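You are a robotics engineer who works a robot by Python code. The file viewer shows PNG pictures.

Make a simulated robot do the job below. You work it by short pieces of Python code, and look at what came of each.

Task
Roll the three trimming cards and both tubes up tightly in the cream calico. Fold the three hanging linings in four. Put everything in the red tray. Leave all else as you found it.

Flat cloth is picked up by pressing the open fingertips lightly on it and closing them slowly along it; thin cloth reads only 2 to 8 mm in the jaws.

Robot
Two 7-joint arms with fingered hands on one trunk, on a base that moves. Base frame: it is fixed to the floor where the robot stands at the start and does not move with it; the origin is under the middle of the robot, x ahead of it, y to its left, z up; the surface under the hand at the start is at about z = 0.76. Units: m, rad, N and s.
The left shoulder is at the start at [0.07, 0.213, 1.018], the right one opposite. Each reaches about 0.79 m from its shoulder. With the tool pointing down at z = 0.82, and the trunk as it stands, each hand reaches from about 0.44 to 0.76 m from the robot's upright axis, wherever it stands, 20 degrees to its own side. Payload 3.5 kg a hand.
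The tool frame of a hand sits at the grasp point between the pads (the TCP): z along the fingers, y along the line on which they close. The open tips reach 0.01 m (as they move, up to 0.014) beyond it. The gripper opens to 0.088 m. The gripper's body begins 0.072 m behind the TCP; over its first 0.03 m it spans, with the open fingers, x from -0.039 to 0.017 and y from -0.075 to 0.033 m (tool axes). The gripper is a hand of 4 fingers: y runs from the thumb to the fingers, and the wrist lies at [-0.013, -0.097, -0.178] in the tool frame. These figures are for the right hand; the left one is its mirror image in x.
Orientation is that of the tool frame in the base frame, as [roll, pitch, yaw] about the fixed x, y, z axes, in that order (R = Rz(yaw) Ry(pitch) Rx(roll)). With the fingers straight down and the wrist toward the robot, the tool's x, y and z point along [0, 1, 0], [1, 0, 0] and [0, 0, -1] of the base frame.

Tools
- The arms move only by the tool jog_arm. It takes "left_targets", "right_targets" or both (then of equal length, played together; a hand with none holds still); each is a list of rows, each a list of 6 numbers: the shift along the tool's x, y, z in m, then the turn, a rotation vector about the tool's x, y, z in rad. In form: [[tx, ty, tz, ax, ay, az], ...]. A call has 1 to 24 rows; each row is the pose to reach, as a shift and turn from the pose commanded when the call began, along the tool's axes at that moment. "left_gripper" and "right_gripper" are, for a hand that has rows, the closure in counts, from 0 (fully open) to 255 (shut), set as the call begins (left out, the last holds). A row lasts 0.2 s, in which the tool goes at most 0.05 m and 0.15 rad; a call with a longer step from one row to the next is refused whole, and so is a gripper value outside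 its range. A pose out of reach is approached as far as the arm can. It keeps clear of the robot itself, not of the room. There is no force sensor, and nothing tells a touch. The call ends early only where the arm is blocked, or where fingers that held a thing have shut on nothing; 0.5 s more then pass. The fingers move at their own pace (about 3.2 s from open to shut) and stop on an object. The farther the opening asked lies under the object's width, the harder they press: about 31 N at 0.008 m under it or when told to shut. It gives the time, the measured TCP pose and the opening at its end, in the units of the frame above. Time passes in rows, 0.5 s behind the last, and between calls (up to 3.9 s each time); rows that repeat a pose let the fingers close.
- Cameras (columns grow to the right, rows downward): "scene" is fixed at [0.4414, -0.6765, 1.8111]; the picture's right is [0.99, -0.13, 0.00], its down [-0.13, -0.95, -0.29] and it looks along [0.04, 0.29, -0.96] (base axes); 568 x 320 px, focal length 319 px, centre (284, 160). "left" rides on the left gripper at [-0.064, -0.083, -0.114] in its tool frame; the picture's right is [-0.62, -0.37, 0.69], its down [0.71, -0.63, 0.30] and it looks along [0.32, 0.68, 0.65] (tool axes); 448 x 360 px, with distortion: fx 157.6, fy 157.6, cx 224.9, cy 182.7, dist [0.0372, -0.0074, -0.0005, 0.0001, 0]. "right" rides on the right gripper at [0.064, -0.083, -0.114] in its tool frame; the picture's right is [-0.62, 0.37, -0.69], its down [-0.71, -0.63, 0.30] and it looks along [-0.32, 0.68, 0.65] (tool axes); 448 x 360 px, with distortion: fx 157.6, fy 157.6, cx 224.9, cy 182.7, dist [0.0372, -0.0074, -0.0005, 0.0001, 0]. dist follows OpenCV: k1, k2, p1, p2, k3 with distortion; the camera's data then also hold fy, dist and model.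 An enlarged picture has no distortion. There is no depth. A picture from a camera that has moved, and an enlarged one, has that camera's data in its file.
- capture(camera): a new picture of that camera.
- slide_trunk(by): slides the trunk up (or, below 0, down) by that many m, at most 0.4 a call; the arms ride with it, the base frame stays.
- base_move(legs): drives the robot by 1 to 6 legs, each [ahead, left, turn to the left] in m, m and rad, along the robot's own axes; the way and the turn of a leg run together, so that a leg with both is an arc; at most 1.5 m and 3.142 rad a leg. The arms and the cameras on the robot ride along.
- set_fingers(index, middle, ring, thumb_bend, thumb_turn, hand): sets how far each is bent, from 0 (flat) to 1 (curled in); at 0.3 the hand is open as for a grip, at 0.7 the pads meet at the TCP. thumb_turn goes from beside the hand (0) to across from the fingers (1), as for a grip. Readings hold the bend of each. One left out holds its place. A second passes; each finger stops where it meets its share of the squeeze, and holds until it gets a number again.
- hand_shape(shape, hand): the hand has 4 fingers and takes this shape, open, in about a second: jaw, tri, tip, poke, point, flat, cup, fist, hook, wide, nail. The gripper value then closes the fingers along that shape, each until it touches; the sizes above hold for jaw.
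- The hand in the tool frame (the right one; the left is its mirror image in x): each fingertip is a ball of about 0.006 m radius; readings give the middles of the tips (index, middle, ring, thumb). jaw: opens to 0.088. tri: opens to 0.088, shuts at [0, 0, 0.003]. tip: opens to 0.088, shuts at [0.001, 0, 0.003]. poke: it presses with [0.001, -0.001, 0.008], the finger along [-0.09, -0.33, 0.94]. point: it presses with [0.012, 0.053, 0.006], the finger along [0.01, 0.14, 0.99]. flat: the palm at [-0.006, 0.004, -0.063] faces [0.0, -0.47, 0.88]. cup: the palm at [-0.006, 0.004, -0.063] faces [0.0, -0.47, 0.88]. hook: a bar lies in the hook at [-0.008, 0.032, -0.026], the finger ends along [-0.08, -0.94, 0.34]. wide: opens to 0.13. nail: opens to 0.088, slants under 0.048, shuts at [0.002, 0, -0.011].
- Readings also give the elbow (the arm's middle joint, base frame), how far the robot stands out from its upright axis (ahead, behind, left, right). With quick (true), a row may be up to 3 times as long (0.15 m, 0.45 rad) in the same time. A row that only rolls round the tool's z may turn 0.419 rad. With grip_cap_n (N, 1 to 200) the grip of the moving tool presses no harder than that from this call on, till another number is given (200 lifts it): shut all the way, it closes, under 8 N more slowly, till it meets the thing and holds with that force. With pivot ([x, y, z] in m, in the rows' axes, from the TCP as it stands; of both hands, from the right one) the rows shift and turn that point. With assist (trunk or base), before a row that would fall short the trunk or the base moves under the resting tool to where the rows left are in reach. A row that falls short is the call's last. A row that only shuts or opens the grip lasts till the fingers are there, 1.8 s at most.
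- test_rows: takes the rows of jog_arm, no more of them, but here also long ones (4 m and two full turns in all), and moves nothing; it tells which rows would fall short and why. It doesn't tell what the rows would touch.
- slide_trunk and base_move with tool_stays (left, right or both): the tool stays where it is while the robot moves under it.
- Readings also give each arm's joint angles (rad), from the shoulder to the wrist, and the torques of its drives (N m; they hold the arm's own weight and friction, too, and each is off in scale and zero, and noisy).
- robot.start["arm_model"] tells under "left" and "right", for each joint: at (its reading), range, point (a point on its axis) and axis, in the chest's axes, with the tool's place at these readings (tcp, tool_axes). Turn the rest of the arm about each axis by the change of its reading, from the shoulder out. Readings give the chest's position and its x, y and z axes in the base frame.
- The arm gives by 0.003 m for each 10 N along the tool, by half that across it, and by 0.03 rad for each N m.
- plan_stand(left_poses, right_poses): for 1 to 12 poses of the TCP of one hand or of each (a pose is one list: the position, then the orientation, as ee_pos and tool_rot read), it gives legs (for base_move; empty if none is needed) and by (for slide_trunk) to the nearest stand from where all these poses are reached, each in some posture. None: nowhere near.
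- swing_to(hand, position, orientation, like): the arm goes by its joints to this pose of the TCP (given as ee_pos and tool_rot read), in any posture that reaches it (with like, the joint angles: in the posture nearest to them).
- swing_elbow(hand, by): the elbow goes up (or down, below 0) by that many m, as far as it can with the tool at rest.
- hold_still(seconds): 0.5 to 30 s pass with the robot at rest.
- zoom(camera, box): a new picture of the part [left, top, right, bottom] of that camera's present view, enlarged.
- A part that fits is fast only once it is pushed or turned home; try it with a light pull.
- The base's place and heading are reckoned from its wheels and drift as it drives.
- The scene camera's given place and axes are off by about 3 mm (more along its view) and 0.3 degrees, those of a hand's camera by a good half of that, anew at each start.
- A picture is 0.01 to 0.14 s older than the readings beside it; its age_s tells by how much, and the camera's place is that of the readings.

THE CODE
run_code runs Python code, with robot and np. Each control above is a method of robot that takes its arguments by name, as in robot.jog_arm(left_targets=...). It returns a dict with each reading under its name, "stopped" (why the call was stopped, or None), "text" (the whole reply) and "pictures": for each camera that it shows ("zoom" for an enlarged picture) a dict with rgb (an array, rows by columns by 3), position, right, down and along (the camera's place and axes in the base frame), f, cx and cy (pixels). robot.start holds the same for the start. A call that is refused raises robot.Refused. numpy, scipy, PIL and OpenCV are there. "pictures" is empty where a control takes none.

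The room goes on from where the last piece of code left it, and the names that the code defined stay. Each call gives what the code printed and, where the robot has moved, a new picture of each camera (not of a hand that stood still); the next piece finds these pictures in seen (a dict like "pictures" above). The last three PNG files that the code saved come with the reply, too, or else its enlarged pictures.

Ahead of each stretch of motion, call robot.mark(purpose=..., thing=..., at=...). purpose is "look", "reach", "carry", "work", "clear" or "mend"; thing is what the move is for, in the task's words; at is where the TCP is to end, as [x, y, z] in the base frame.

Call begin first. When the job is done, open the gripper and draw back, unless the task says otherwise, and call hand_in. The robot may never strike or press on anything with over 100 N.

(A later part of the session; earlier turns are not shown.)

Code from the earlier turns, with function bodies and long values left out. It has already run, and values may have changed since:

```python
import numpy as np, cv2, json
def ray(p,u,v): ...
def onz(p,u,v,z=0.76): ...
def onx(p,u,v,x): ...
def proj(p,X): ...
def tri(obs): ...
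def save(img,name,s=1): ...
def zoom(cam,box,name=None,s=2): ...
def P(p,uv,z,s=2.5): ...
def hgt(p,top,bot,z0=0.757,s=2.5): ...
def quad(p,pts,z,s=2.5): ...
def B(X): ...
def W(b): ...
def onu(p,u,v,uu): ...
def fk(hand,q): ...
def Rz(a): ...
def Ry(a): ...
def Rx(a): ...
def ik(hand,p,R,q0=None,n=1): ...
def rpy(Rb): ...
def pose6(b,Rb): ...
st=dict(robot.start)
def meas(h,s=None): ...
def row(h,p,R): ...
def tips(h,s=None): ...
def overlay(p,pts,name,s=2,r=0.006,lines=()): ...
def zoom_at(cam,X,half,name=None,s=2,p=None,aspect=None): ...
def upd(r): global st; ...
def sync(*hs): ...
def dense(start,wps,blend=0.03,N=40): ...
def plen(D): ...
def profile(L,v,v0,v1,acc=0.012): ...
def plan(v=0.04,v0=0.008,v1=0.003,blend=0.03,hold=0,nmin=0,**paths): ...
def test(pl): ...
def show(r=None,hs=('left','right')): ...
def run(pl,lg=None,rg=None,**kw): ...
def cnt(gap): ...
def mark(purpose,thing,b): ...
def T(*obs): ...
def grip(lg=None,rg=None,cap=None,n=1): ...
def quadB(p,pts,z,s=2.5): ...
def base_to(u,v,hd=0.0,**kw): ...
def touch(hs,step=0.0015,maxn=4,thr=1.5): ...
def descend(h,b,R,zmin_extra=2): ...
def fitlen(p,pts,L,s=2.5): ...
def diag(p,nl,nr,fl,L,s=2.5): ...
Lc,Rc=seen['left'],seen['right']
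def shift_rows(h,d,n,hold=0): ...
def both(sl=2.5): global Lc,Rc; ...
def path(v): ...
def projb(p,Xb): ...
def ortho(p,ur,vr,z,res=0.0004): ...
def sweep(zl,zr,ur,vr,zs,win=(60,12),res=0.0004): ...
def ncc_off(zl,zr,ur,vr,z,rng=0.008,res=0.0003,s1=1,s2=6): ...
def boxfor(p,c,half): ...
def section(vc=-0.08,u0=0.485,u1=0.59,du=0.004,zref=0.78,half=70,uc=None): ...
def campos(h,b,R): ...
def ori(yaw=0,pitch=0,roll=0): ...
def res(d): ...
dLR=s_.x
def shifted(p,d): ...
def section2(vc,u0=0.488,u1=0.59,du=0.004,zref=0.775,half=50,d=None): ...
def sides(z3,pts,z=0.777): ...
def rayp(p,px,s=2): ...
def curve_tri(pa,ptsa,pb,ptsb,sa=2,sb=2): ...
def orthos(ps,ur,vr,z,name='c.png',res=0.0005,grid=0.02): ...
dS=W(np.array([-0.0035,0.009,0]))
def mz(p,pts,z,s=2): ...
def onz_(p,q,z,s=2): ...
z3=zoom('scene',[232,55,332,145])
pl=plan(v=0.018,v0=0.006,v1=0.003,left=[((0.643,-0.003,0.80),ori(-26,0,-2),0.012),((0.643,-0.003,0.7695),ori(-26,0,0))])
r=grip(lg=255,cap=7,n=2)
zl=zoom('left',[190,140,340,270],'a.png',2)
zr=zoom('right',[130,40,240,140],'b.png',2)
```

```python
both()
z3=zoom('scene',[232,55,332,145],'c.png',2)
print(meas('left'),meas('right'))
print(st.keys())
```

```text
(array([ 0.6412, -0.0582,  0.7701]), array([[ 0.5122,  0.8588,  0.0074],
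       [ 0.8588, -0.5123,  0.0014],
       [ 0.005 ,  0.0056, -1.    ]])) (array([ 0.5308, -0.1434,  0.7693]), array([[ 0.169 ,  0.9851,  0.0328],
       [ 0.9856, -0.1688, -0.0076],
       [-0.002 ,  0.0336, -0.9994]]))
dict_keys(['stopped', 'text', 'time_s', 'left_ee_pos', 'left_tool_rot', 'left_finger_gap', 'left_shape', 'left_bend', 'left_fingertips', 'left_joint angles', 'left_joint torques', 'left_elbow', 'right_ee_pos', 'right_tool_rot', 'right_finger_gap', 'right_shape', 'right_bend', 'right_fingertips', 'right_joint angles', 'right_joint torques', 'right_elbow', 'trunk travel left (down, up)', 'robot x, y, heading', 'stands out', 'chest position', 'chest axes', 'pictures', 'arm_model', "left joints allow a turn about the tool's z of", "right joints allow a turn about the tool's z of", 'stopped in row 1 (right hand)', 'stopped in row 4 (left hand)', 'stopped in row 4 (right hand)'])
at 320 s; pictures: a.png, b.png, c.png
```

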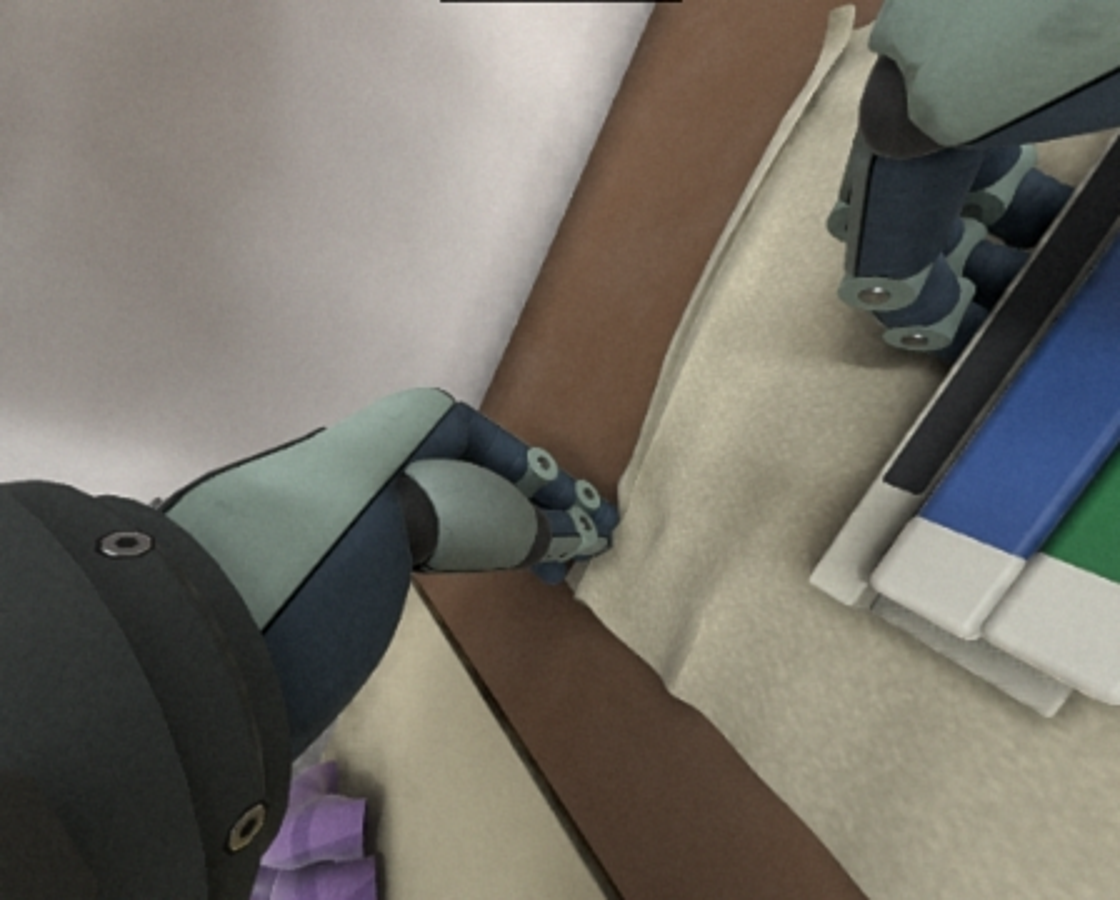

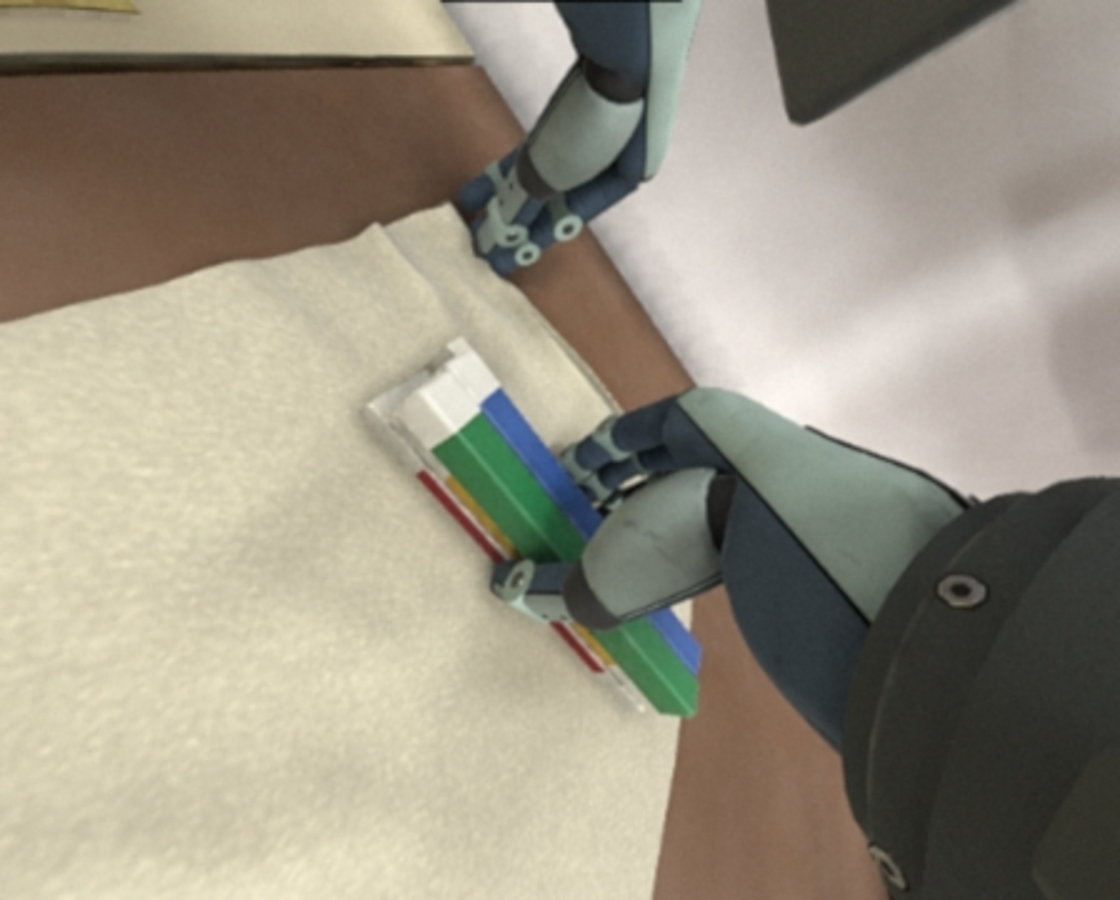

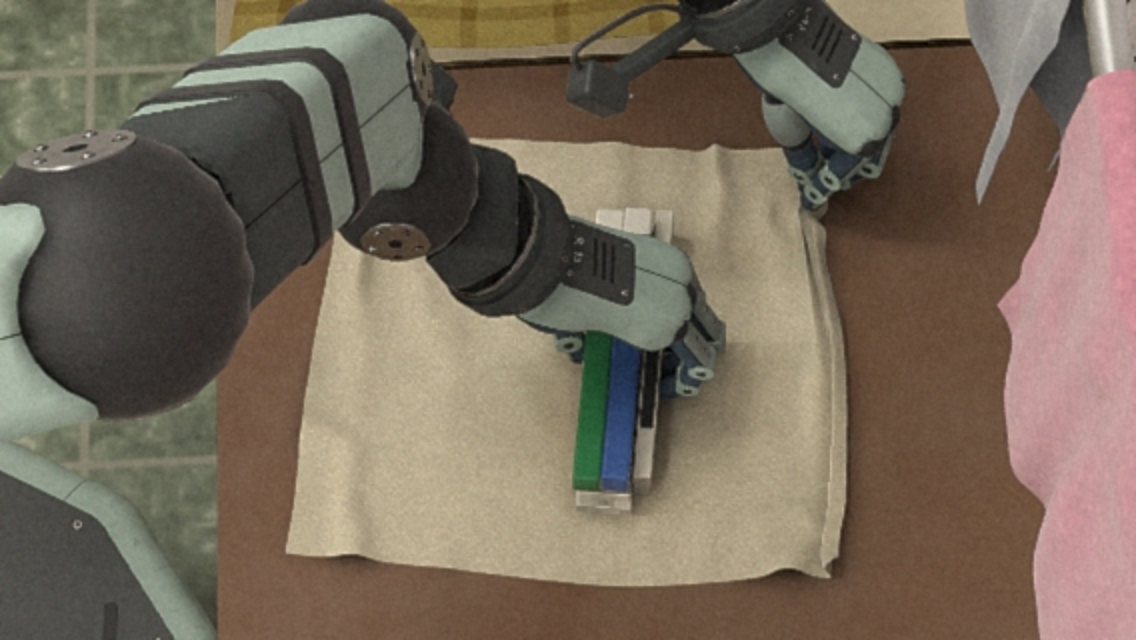

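```python
zl=zoom('left',[200,170,290,250],'a.png',2)
zr=zoom('right',[165,55,255,135],'b.png',2)
zs=zoom('scene',[295,62,335,92],'c.png',2)
print(st['left_finger_gap'],st['left_fingertips'],st['left_bend'])
print([B(t).round(4) for t in tips('left')])
```

```text
0.0 [[-0.0067, 0.0011, 0.0028], [0.0103, 0.0003, 0.004], [0.0231, -0.0004, -0.0001], [0.0004, -0.002, 0.0023]] [0.7, 0.71, 0.72, 0.7, 1.0]
[array([ 0.6419, -0.0097,  0.7673]), array([0.6486, 0.0059, 0.7662]), array([0.6536, 0.0177, 0.7703]), array([ 0.6422, -0.002 ,  0.7678])]
at 323 s; pictures: a.png, b.png, c.png
```

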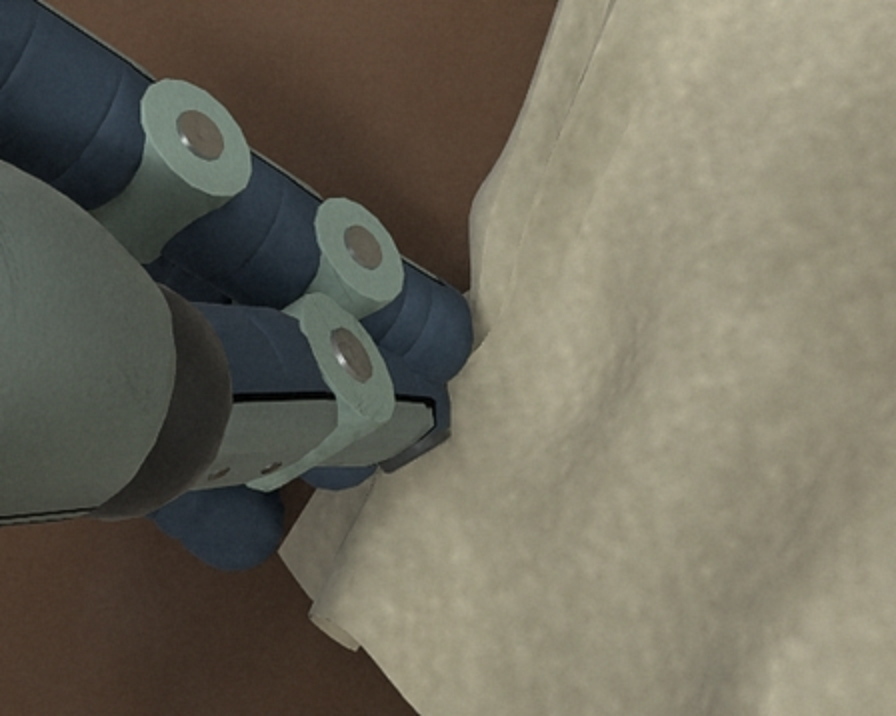

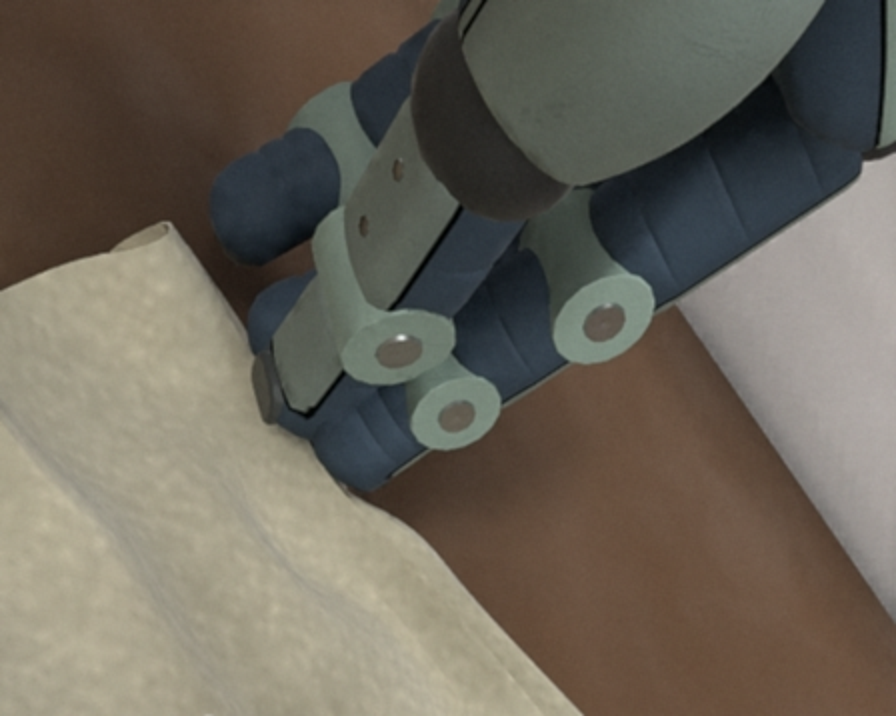

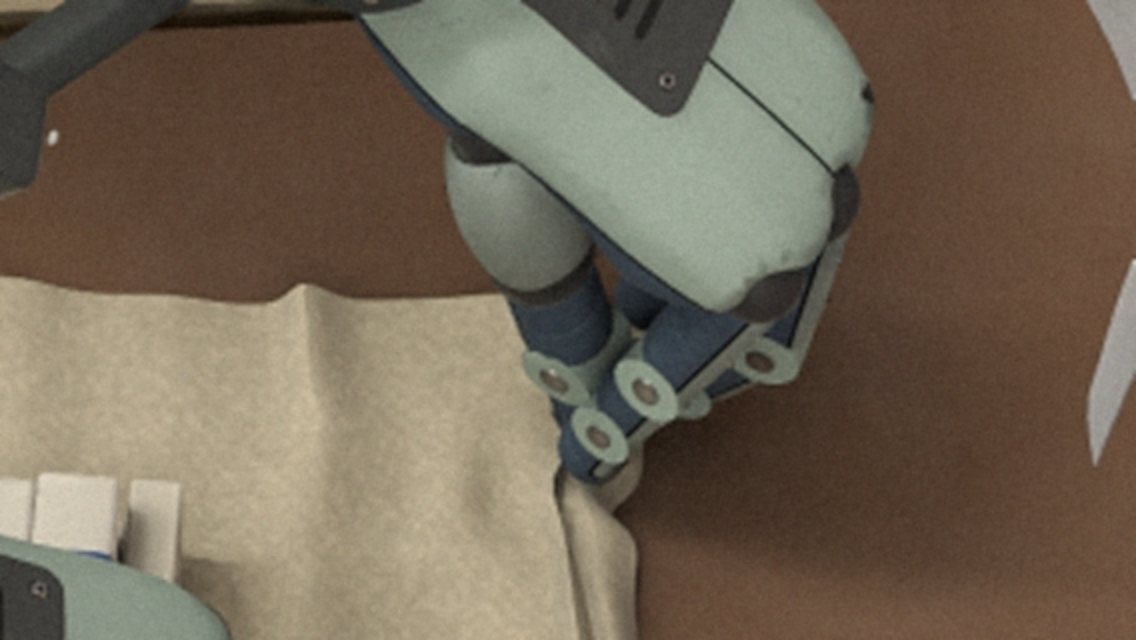

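```python
zl=zoom('left',[190,100,350,260])
zs=zoom('scene',[275,60,325,140])
orthos([shifted(zs,dS),shifted(Lc,dLR),Rc],(0.50,0.68),(-0.25,0.05),0.762,res=0.0004,grid=0.01)
print(dS,dLR)
print(st['text'][:1500])
```

```text
[-0.0027  0.0093  0.    ] [ 0.0012 -0.0058  0.0041]
time_s: 315.4
left_ee_pos: [0.6412, -0.0582, 0.7701]
left_tool_rot: [3.136, -0.005, 1.033]
left_finger_gap: 0.0
left_shape: jaw
left_bend: [0.7, 0.71, 0.72, 0.7, 1.0]
left_fingertips: [[-0.0067, 0.0011, 0.0028], [0.0103, 0.0003, 0.004], [0.0231, -0.0004, -0.0001], [0.0004, -0.002, 0.0023]]
left_joint angles: [1.574, 0.199, 0.649, 1.021, 0.192, -0.033, -0.883]
left_joint torques: [16.42, -0.04, 3.17, -3.61, -0.74, 0.29, 0.0]
left_elbow: [0.367, 0.1101, 1.144]
right_ee_pos: [0.5308, -0.1434, 0.7693]
right_tool_rot: [3.108, 0.002, 1.401]
right_finger_gap: 0.0313
right_shape: jaw
right_bend: [0.56, 0.56, 0.57, 0.56, 1.0]
right_fingertips: [[0.0053, 0.0215, 0.0028], [-0.0089, 0.0211, 0.0031], [-0.0225, 0.0202, 0.0003], [0.0001, -0.0243, 0.0025]]
right_joint angles: [1.595, -0.14, 0.834, 1.311, 0.876, 0.483, 0.035]
right_joint torques: [15.33, 0.17, 3.44, -1.94, -0.03, 0.3, 0.01]
right_elbow: [0.3311, -0.2931, 1.154]
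left joints allow a turn about the tool's z of: [0.698, -0.873]
trunk travel left (down, up): [-0.729, 0.111]
robot x, y, heading: [-0.0166, -0.1153, -0.084]
stands out: [0.69, 0.26, 0.33, 0.27]
chest position: [-0.0109, -0.1132, 1.1661]
chest axes: [[0.9967, -0.0816, -0.0038], [0.0816, 0.9967, -0.0007], [0.0039, 0.0004, 1.0]]
at 325 s; pictures: c.png
```

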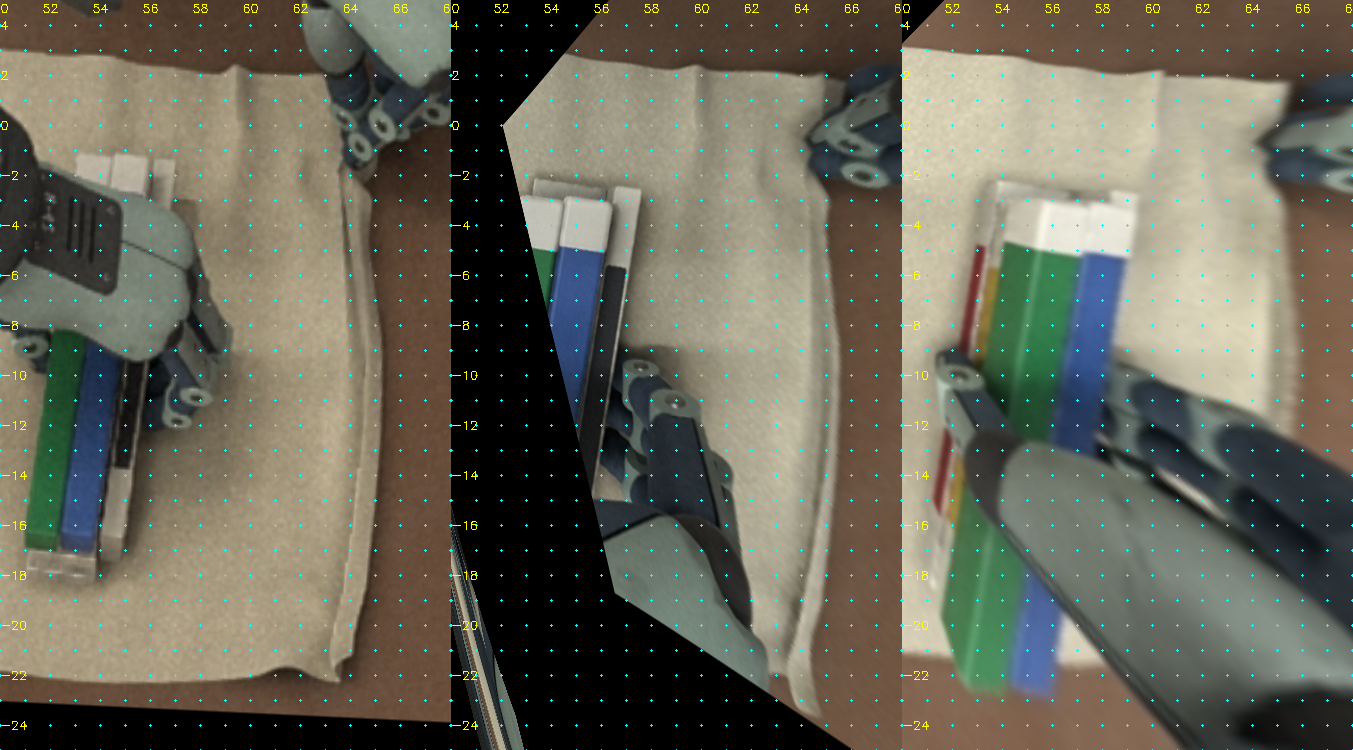

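```python
mark('mend','cream calico',(0.634,0.002,0.766))
Rl=ori(-24,-0.5,0)
pl=plan(v=0.006,v0=0.005,v1=0.002,nmin=8,left=[((0.642,-0.002,0.778),Rl,0.003),((0.634,0.003,0.778),Rl,0.003),((0.634,0.003,0.770),Rl)])
r=test(pl);print(r['text'][:200], len(pl['left']))
r=run(pl,lg=cnt(0.038),grip_cap_n=7)
touch(['left'],step=0.0015,maxn=4)
both()
```

```text
8 rows: every row is in reach
every row is in reach
left fingertips at the last pose, as now bent (base frame): [[0.629, -0.057, 0.767], [0.637, -0.043, 0.767], [0.643, -0.031, 0.771], [0.631, -0.049, 0.768]] 8
left B [0.6344 0.0026 0.7704] err mm [ 0.4 -0.4  0.4] rot [-0.1 -0.2 -0.2] gap 0.036 q [ 1.6   0.22  0.65  1.09  0.21  0.   -0.86]
t 326.7 chest [-0.0109, -0.1131, 1.1661] stopped None
left z 0.7695 lag 0.6 dtau [-0.4 -0.5  0.3  0.   0.1 -0.   0. ] [[-0.0047, 0.0244, 0.0042], [0.0092, 0.0241, 0.0041], [0.0226, 0.0256, 0.0], [0.0003, -0.0247, 0.0018]]
left z 0.768 lag 0.6 dtau [-0.5  1.   0.4  0.4  0.  -0.1 -0. ] [[-0.0047, 0.0244, 0.0042], [0.0092, 0.0241, 0.0041], [0.0226, 0.0256, 0.0], [0.0003, -0.0247, 0.0018]]
left z 0.7664 lag 0.5 dtau [ 0.4  0.7 -0.2  0.7  0.  -0.  -0. ] [[-0.0047, 0.0244, 0.0042], [0.0089, 0.0242, 0.0029], [0.0226, 0.0256, 0.0], [0.0003, -0.0247, 0.0018]]
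left z 0.7659 lag 1.5 dtau [-2.  -0.3 -0.2  1.6  0.2 -0.3 -0. ] [[-0.0048, 0.0239, 0.0032], [0.0089, 0.0242, 0.0029], [0.0226, 0.0256, 0.0], [0.0003, -0.0247, 0.0018]]
at 329 s; pictures: scene, left, a.png, b.png
```

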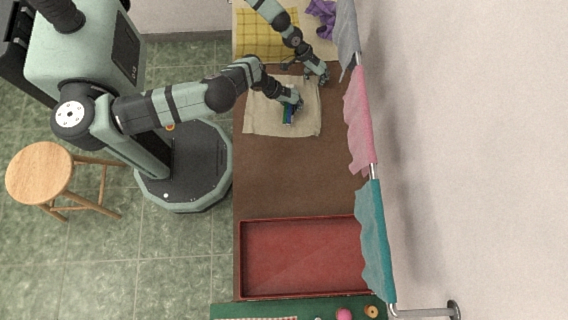

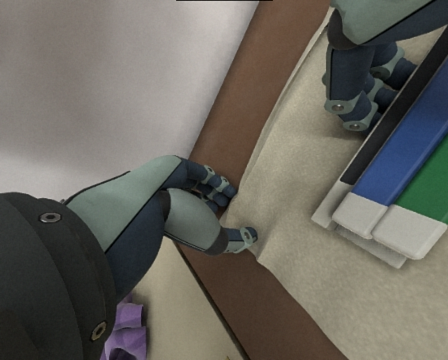

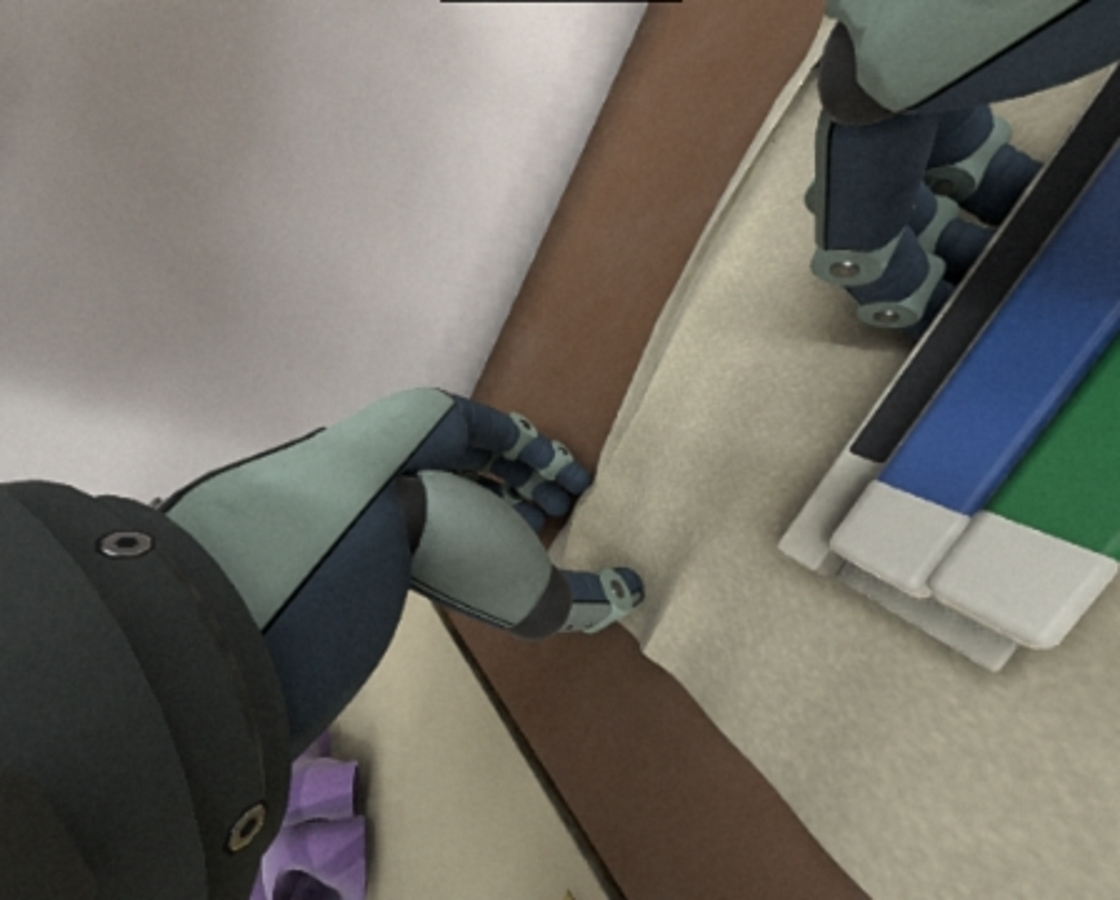

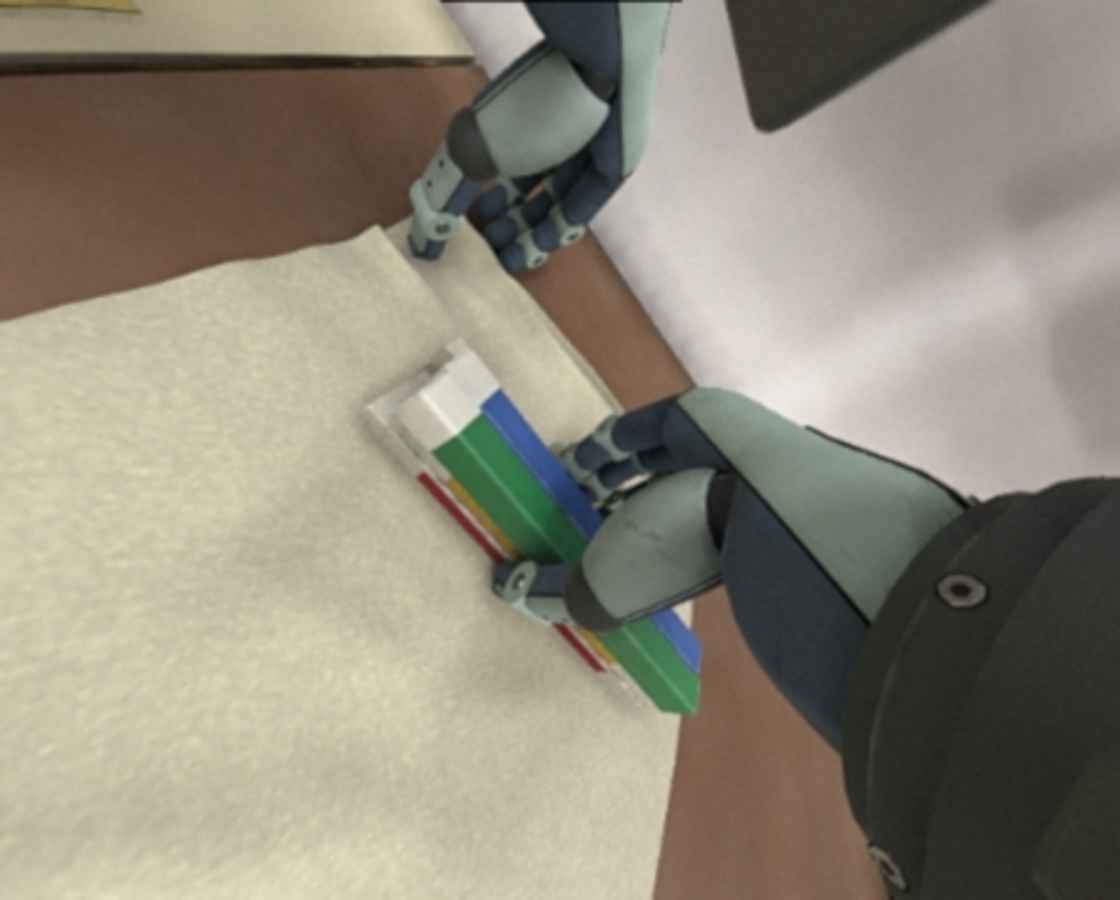

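```python
mark('reach','cream calico',(0.634,0.003,0.766))
grip(lg=255,cap=7)
zl=zoom('left',[200,170,290,250],'a.png',2)
zr=zoom('right',[155,55,245,135],'b.png',2)
zs=zoom('scene',[295,62,335,92],'c.png',2)
```

```text
left B [0.6352 0.0022 0.767 ] err mm [ 1.2 -0.8  3. ] rot [ 0.2 -0.4  0.4] gap 0.0 q [ 1.59  0.22  0.65  1.08  0.21  0.01 -0.85]
t 331.6 chest [-0.0115, -0.113, 1.1663] stopped None
  tips [[-0.0063, 0.0014, 0.0038], [0.0089, 0.0002, 0.0039], [0.0231, -0.0009, 0.0], [0.0, -0.008, 0.0048]] [0.7, 0.71, 0.72, 0.7, 1.0]
at 332 s; pictures: scene, left, a.png, b.png, c.png
```

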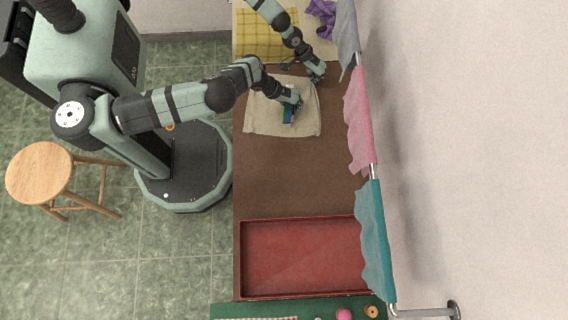

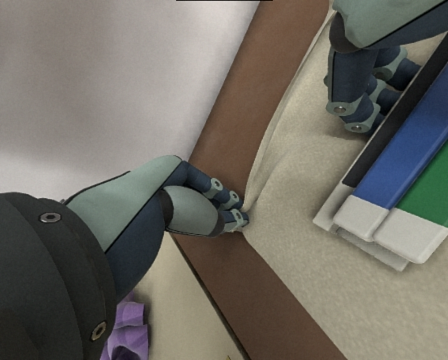

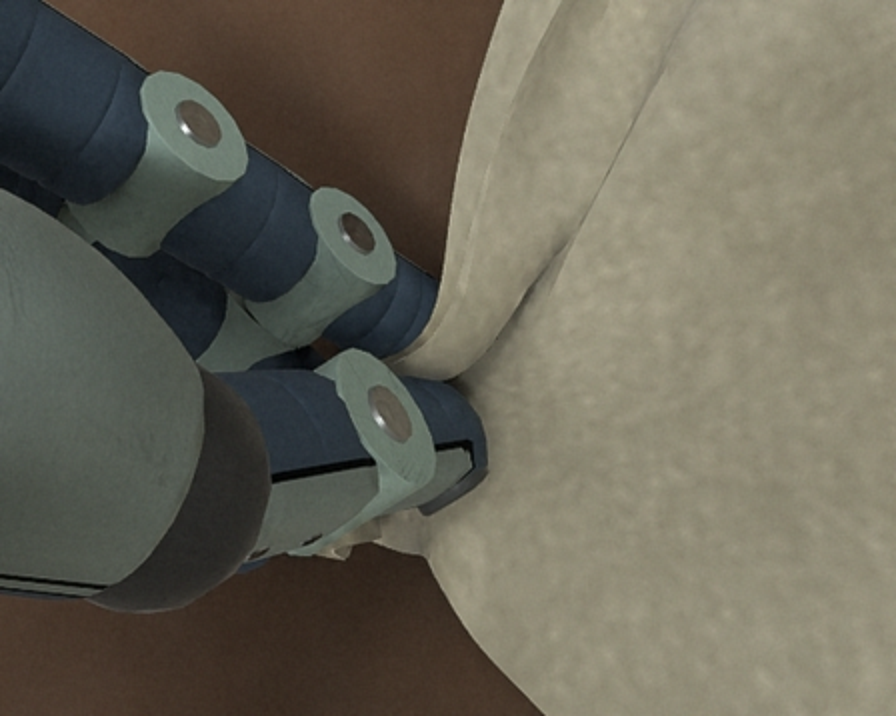

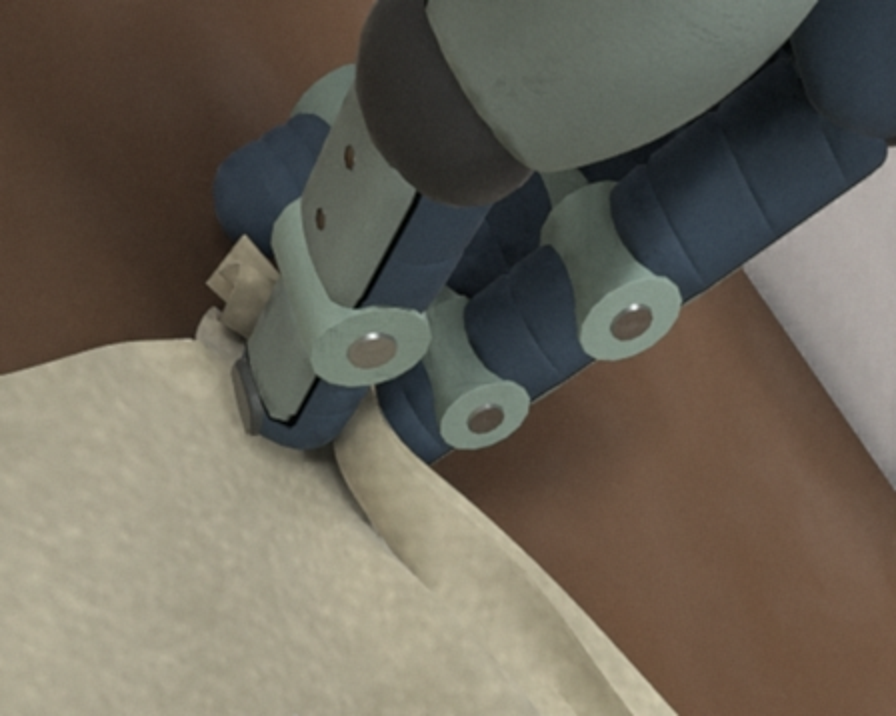

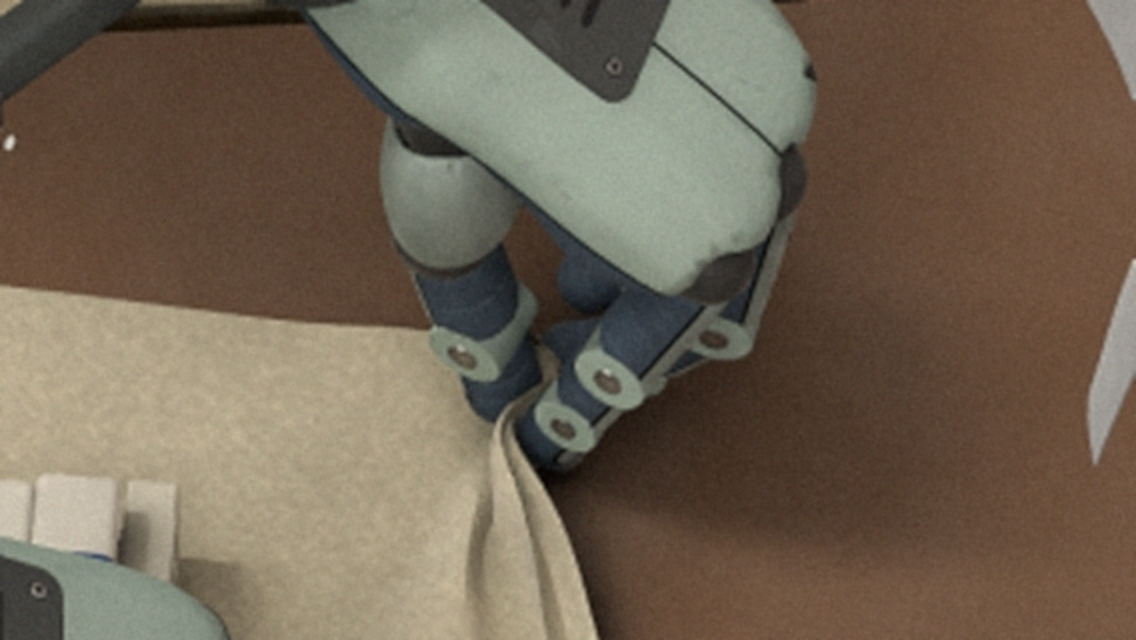

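```python
both()
zs=zoom('scene',[275,60,325,140])
zl2=zoom('left',[285,0,365,70],'a.png',2)
orthos([shifted(zs,dS),shifted(Lc,dLR)],(0.48,0.68),(-0.25,0.05),0.762,res=0.0004,grid=0.01)
zs2=zoom('scene',[300,118,330,140],'b.png',2)
```

```text
at 337 s; pictures: a.png, c.png, b.png
```

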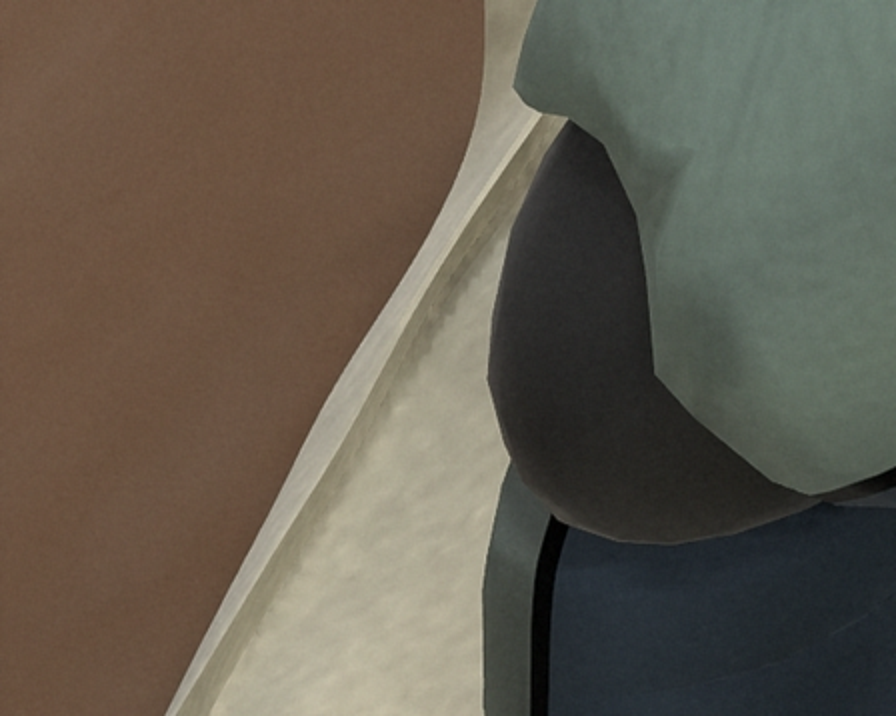

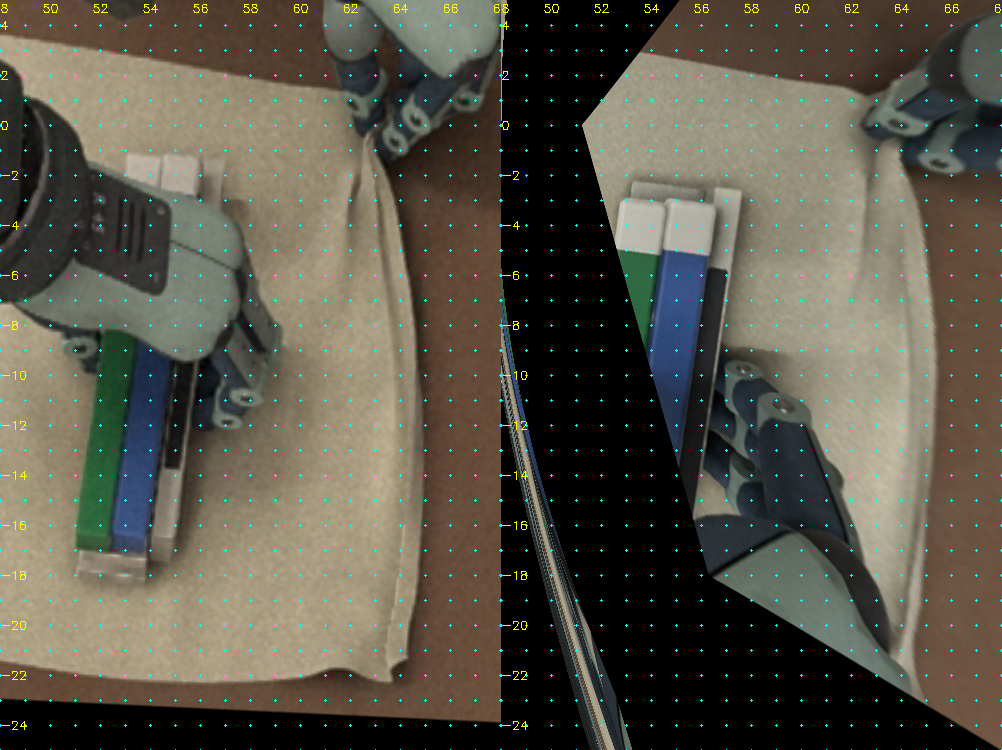

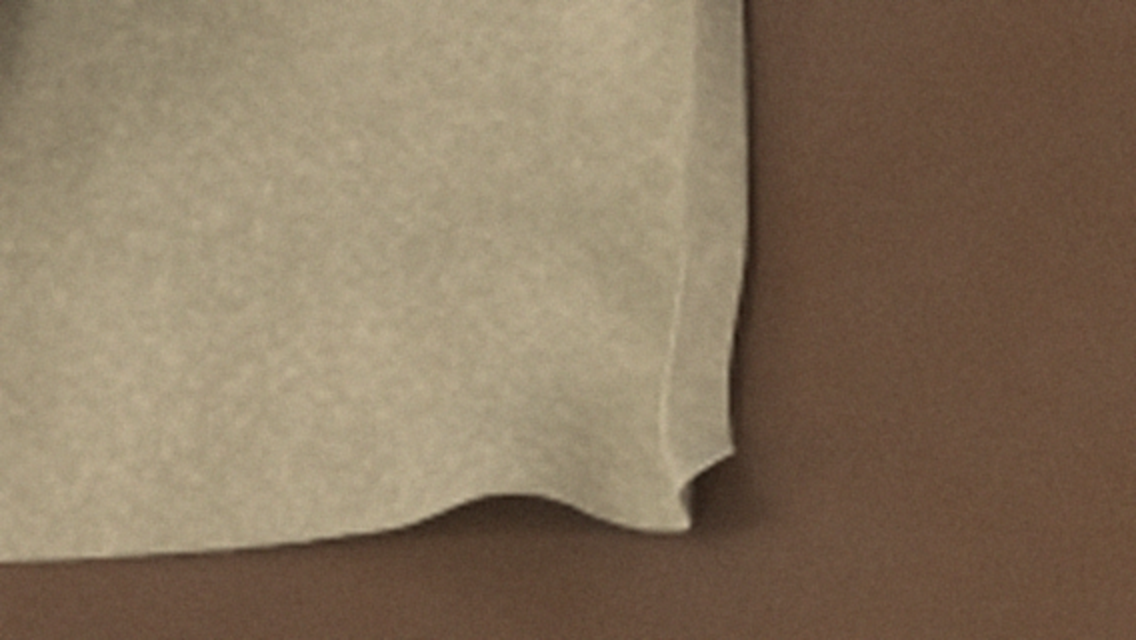

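```python
mark('clear','trimming cards and tubes',(0.548,-0.10,0.815))
R0=ori(-5,2,0);Rr=ori(0,0,0)
pl=plan(v=0.02,v0=0.005,v1=0.004,right=[((0.541,-0.097,0.808),R0,0.008),((0.60,-0.17,0.815),Rr,0.02),((0.637,-0.199,0.80),Rr,0.008),((0.637,-0.199,0.769),Rr)])
print(test(pl)['text'][:100],len(pl['right']))
grip(rg=cnt(0.048))
mark('reach','cream calico',(0.637,-0.199,0.769))
pl1=plan(v=0.015,v0=0.005,v1=0.01,right=[((0.541,-0.097,0.806),R0,0.004),((0.55,-0.108,0.813),R0)])
run(pl1)
pl2=plan(v=0.03,v0=0.012,v1=0.003,right=[((0.61,-0.178,0.815),Rr,0.02),((0.637,-0.199,0.80),Rr,0.008),((0.637,-0.199,0.769),Rr)])
run(pl2,rg=cnt(0.03))
both()
zs=zoom('scene',[232,55,332,145],'c.png',2)
```

```text
12 rows: every row is in reach
every row is in reach
right fingertips at the last pose, as now bent (base frame): [[0.64, -0.25, 0. 12
right B [ 0.5413 -0.098   0.7689] err mm [-0.2 -1.  -0.4] rot [-0.1  0.1  0.2] gap 0.0473 q [ 1.59 -0.14  0.83  1.31  0.87  0.48  0.03]
t 338.1 chest [-0.0113, -0.113, 1.1663] stopped None
  tips [[0.005, 0.0302, 0.004], [-0.0092, 0.0301, 0.0032], [-0.0225, 0.0305, -0.0005], [0.0007, -0.0311, 0.003]] [0.48, 0.48, 0.48, 0.49, 1.0]
right B [ 0.5496 -0.1091  0.8132] err mm [-0.4 -1.1  0.2] rot [0.  0.1 0.3] gap 0.0474 q [ 1.71 -0.08  0.87  1.41  0.92  0.44  0.04]
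t 339.5 chest [-0.0113, -0.113, 1.1663] stopped None
right B [ 0.6367 -0.1999  0.7685] err mm [-0.3 -0.9 -0.5] rot [-0.1 -0.1 -0.2] gap 0.0303 q [ 1.59  0.05  0.69  1.05  0.52  0.2  -0.37]
t 341.8 chest [-0.0111, -0.1134, 1.1663] stopped None
at 342 s; pictures: scene, right, a.png, b.png, c.png
```

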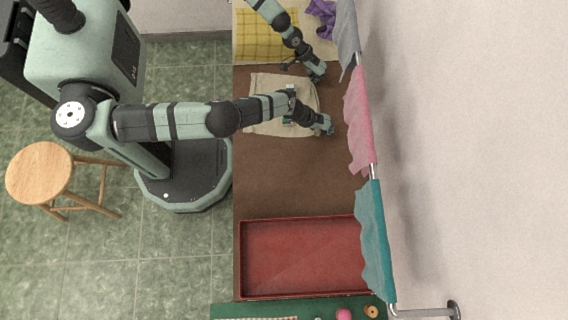

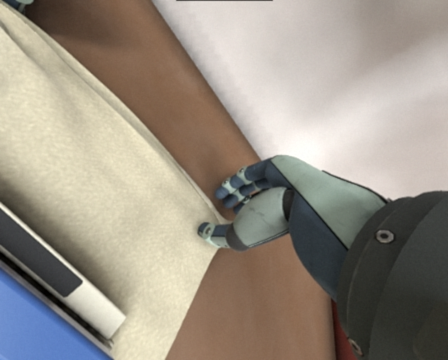

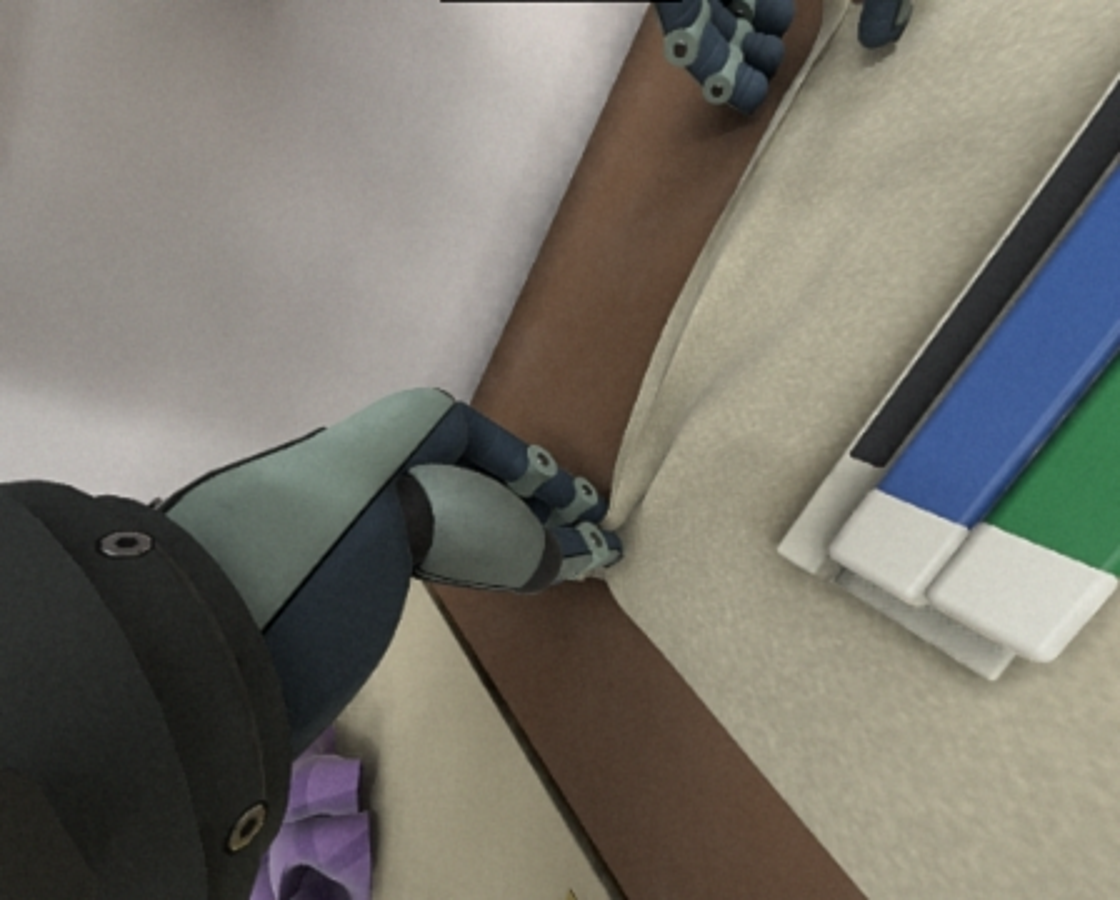

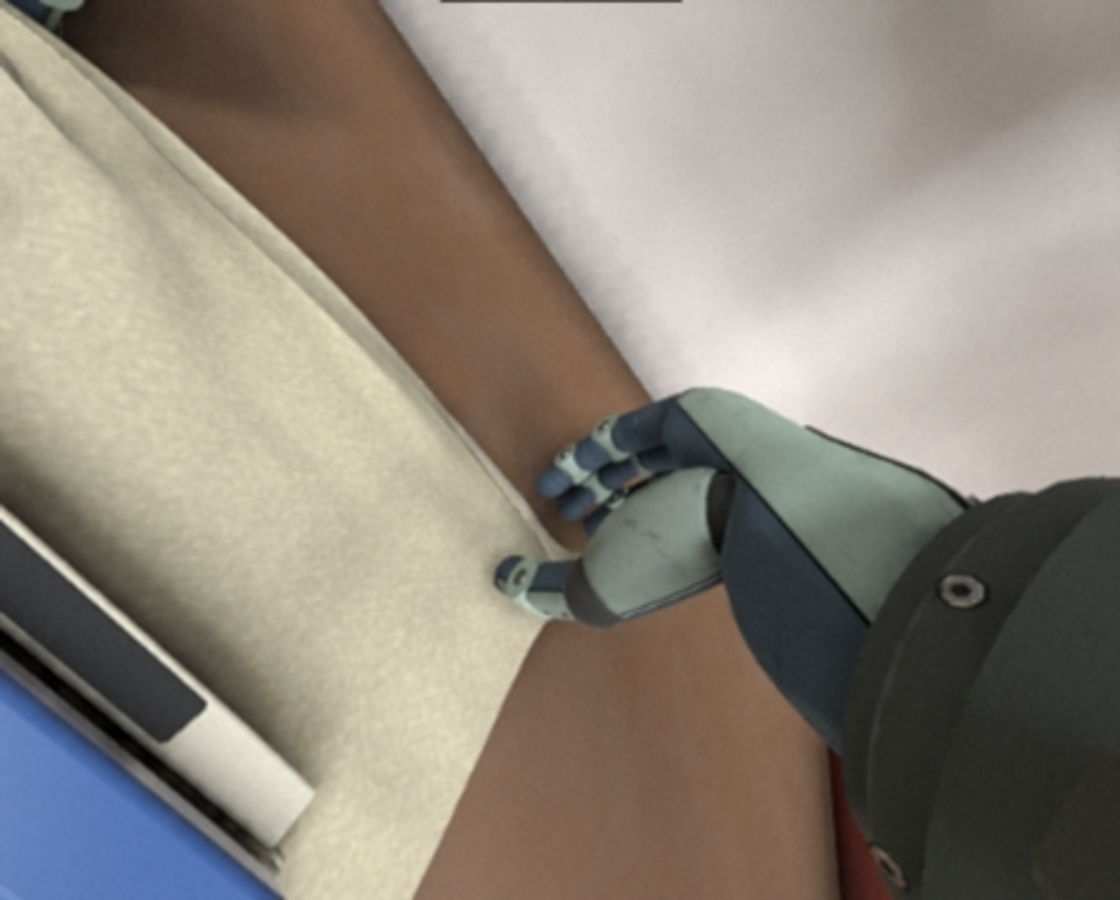

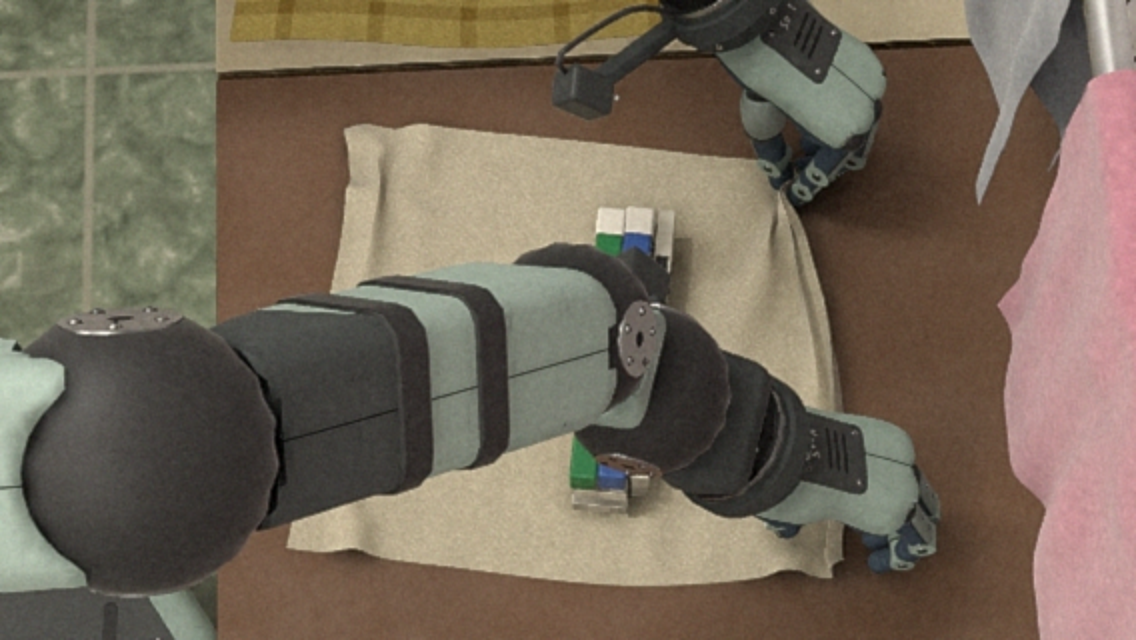

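```python
yc=np.radians(-7.5);nC=np.array([np.cos(yc),np.sin(yc),0]);tC=np.array([-np.sin(yc),np.cos(yc),0]);sF=0.5663
def CF(s,t,z,h='right'):
    p=nC*(s+sF)+tC*t+np.array([0,0,z])
    return tuple(p-(dLR if h=='left' else 0))
def FC(h):
    p=B(meas(h)[0])+(dLR if h=='left' else 0);return np.array([p@nC-sF,p@tC,p[2]]).round(4)
grip(rg=255,cap=7)
print(FC('left'),FC('right'))
tl=FC('left')[1];tr=FC('right')[1]
def ident(pl): return pl
LW=[(0.052,tl-0.001,0.791,-23,0),(0.030,tl-0.003,0.812,-22,5),(0.0,tl-0.005,0.820,-21,12)]
RW=[(0.078,tr-0.001,0.803,0,0),(0.045,tr-0.002,0.834,-1,5),(0.0,tr-0.004,0.845,-2,12)]
def mk(h,Wp): return [(CF(s,t,z,h),ori(y,p,0),0.015) for s,t,z,y,p in Wp]
pl=plan(v=0.015,v0=0.005,v1=0.006,left=mk('left',LW),right=mk('right',RW))
r=test(pl);print(r['text'][:100],len(pl['left']))
zr=zoom('right',[165,170,255,250],'b.png',2)
```

```text
right B [ 0.6367 -0.1992  0.769 ] err mm [-0.3 -0.2  0. ] rot [-0.1 -0.1 -0.2] gap 0.0 q [ 1.59  0.05  0.69  1.05  0.52  0.2  -0.37]
t 343.5 chest [-0.0111, -0.1134, 1.1663] stopped None
  tips [[0.0056, 0.0013, 0.0027], [-0.0089, -0.0002, 0.004], [-0.0245, -0.0004, 0.0014], [0.0002, -0.0066, 0.0038]] [0.71, 0.71, 0.72, 0.7, 1.0]
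[0.0653 0.0794 0.7711] [ 0.091  -0.1144  0.769 ]
10 rows: every row is in reach
every row is in reach
left fingertips at the last pose, as now bent (base frame): [[0.569, -0.05, 0. 10
at 344 s; pictures: scene, right, b.png
```

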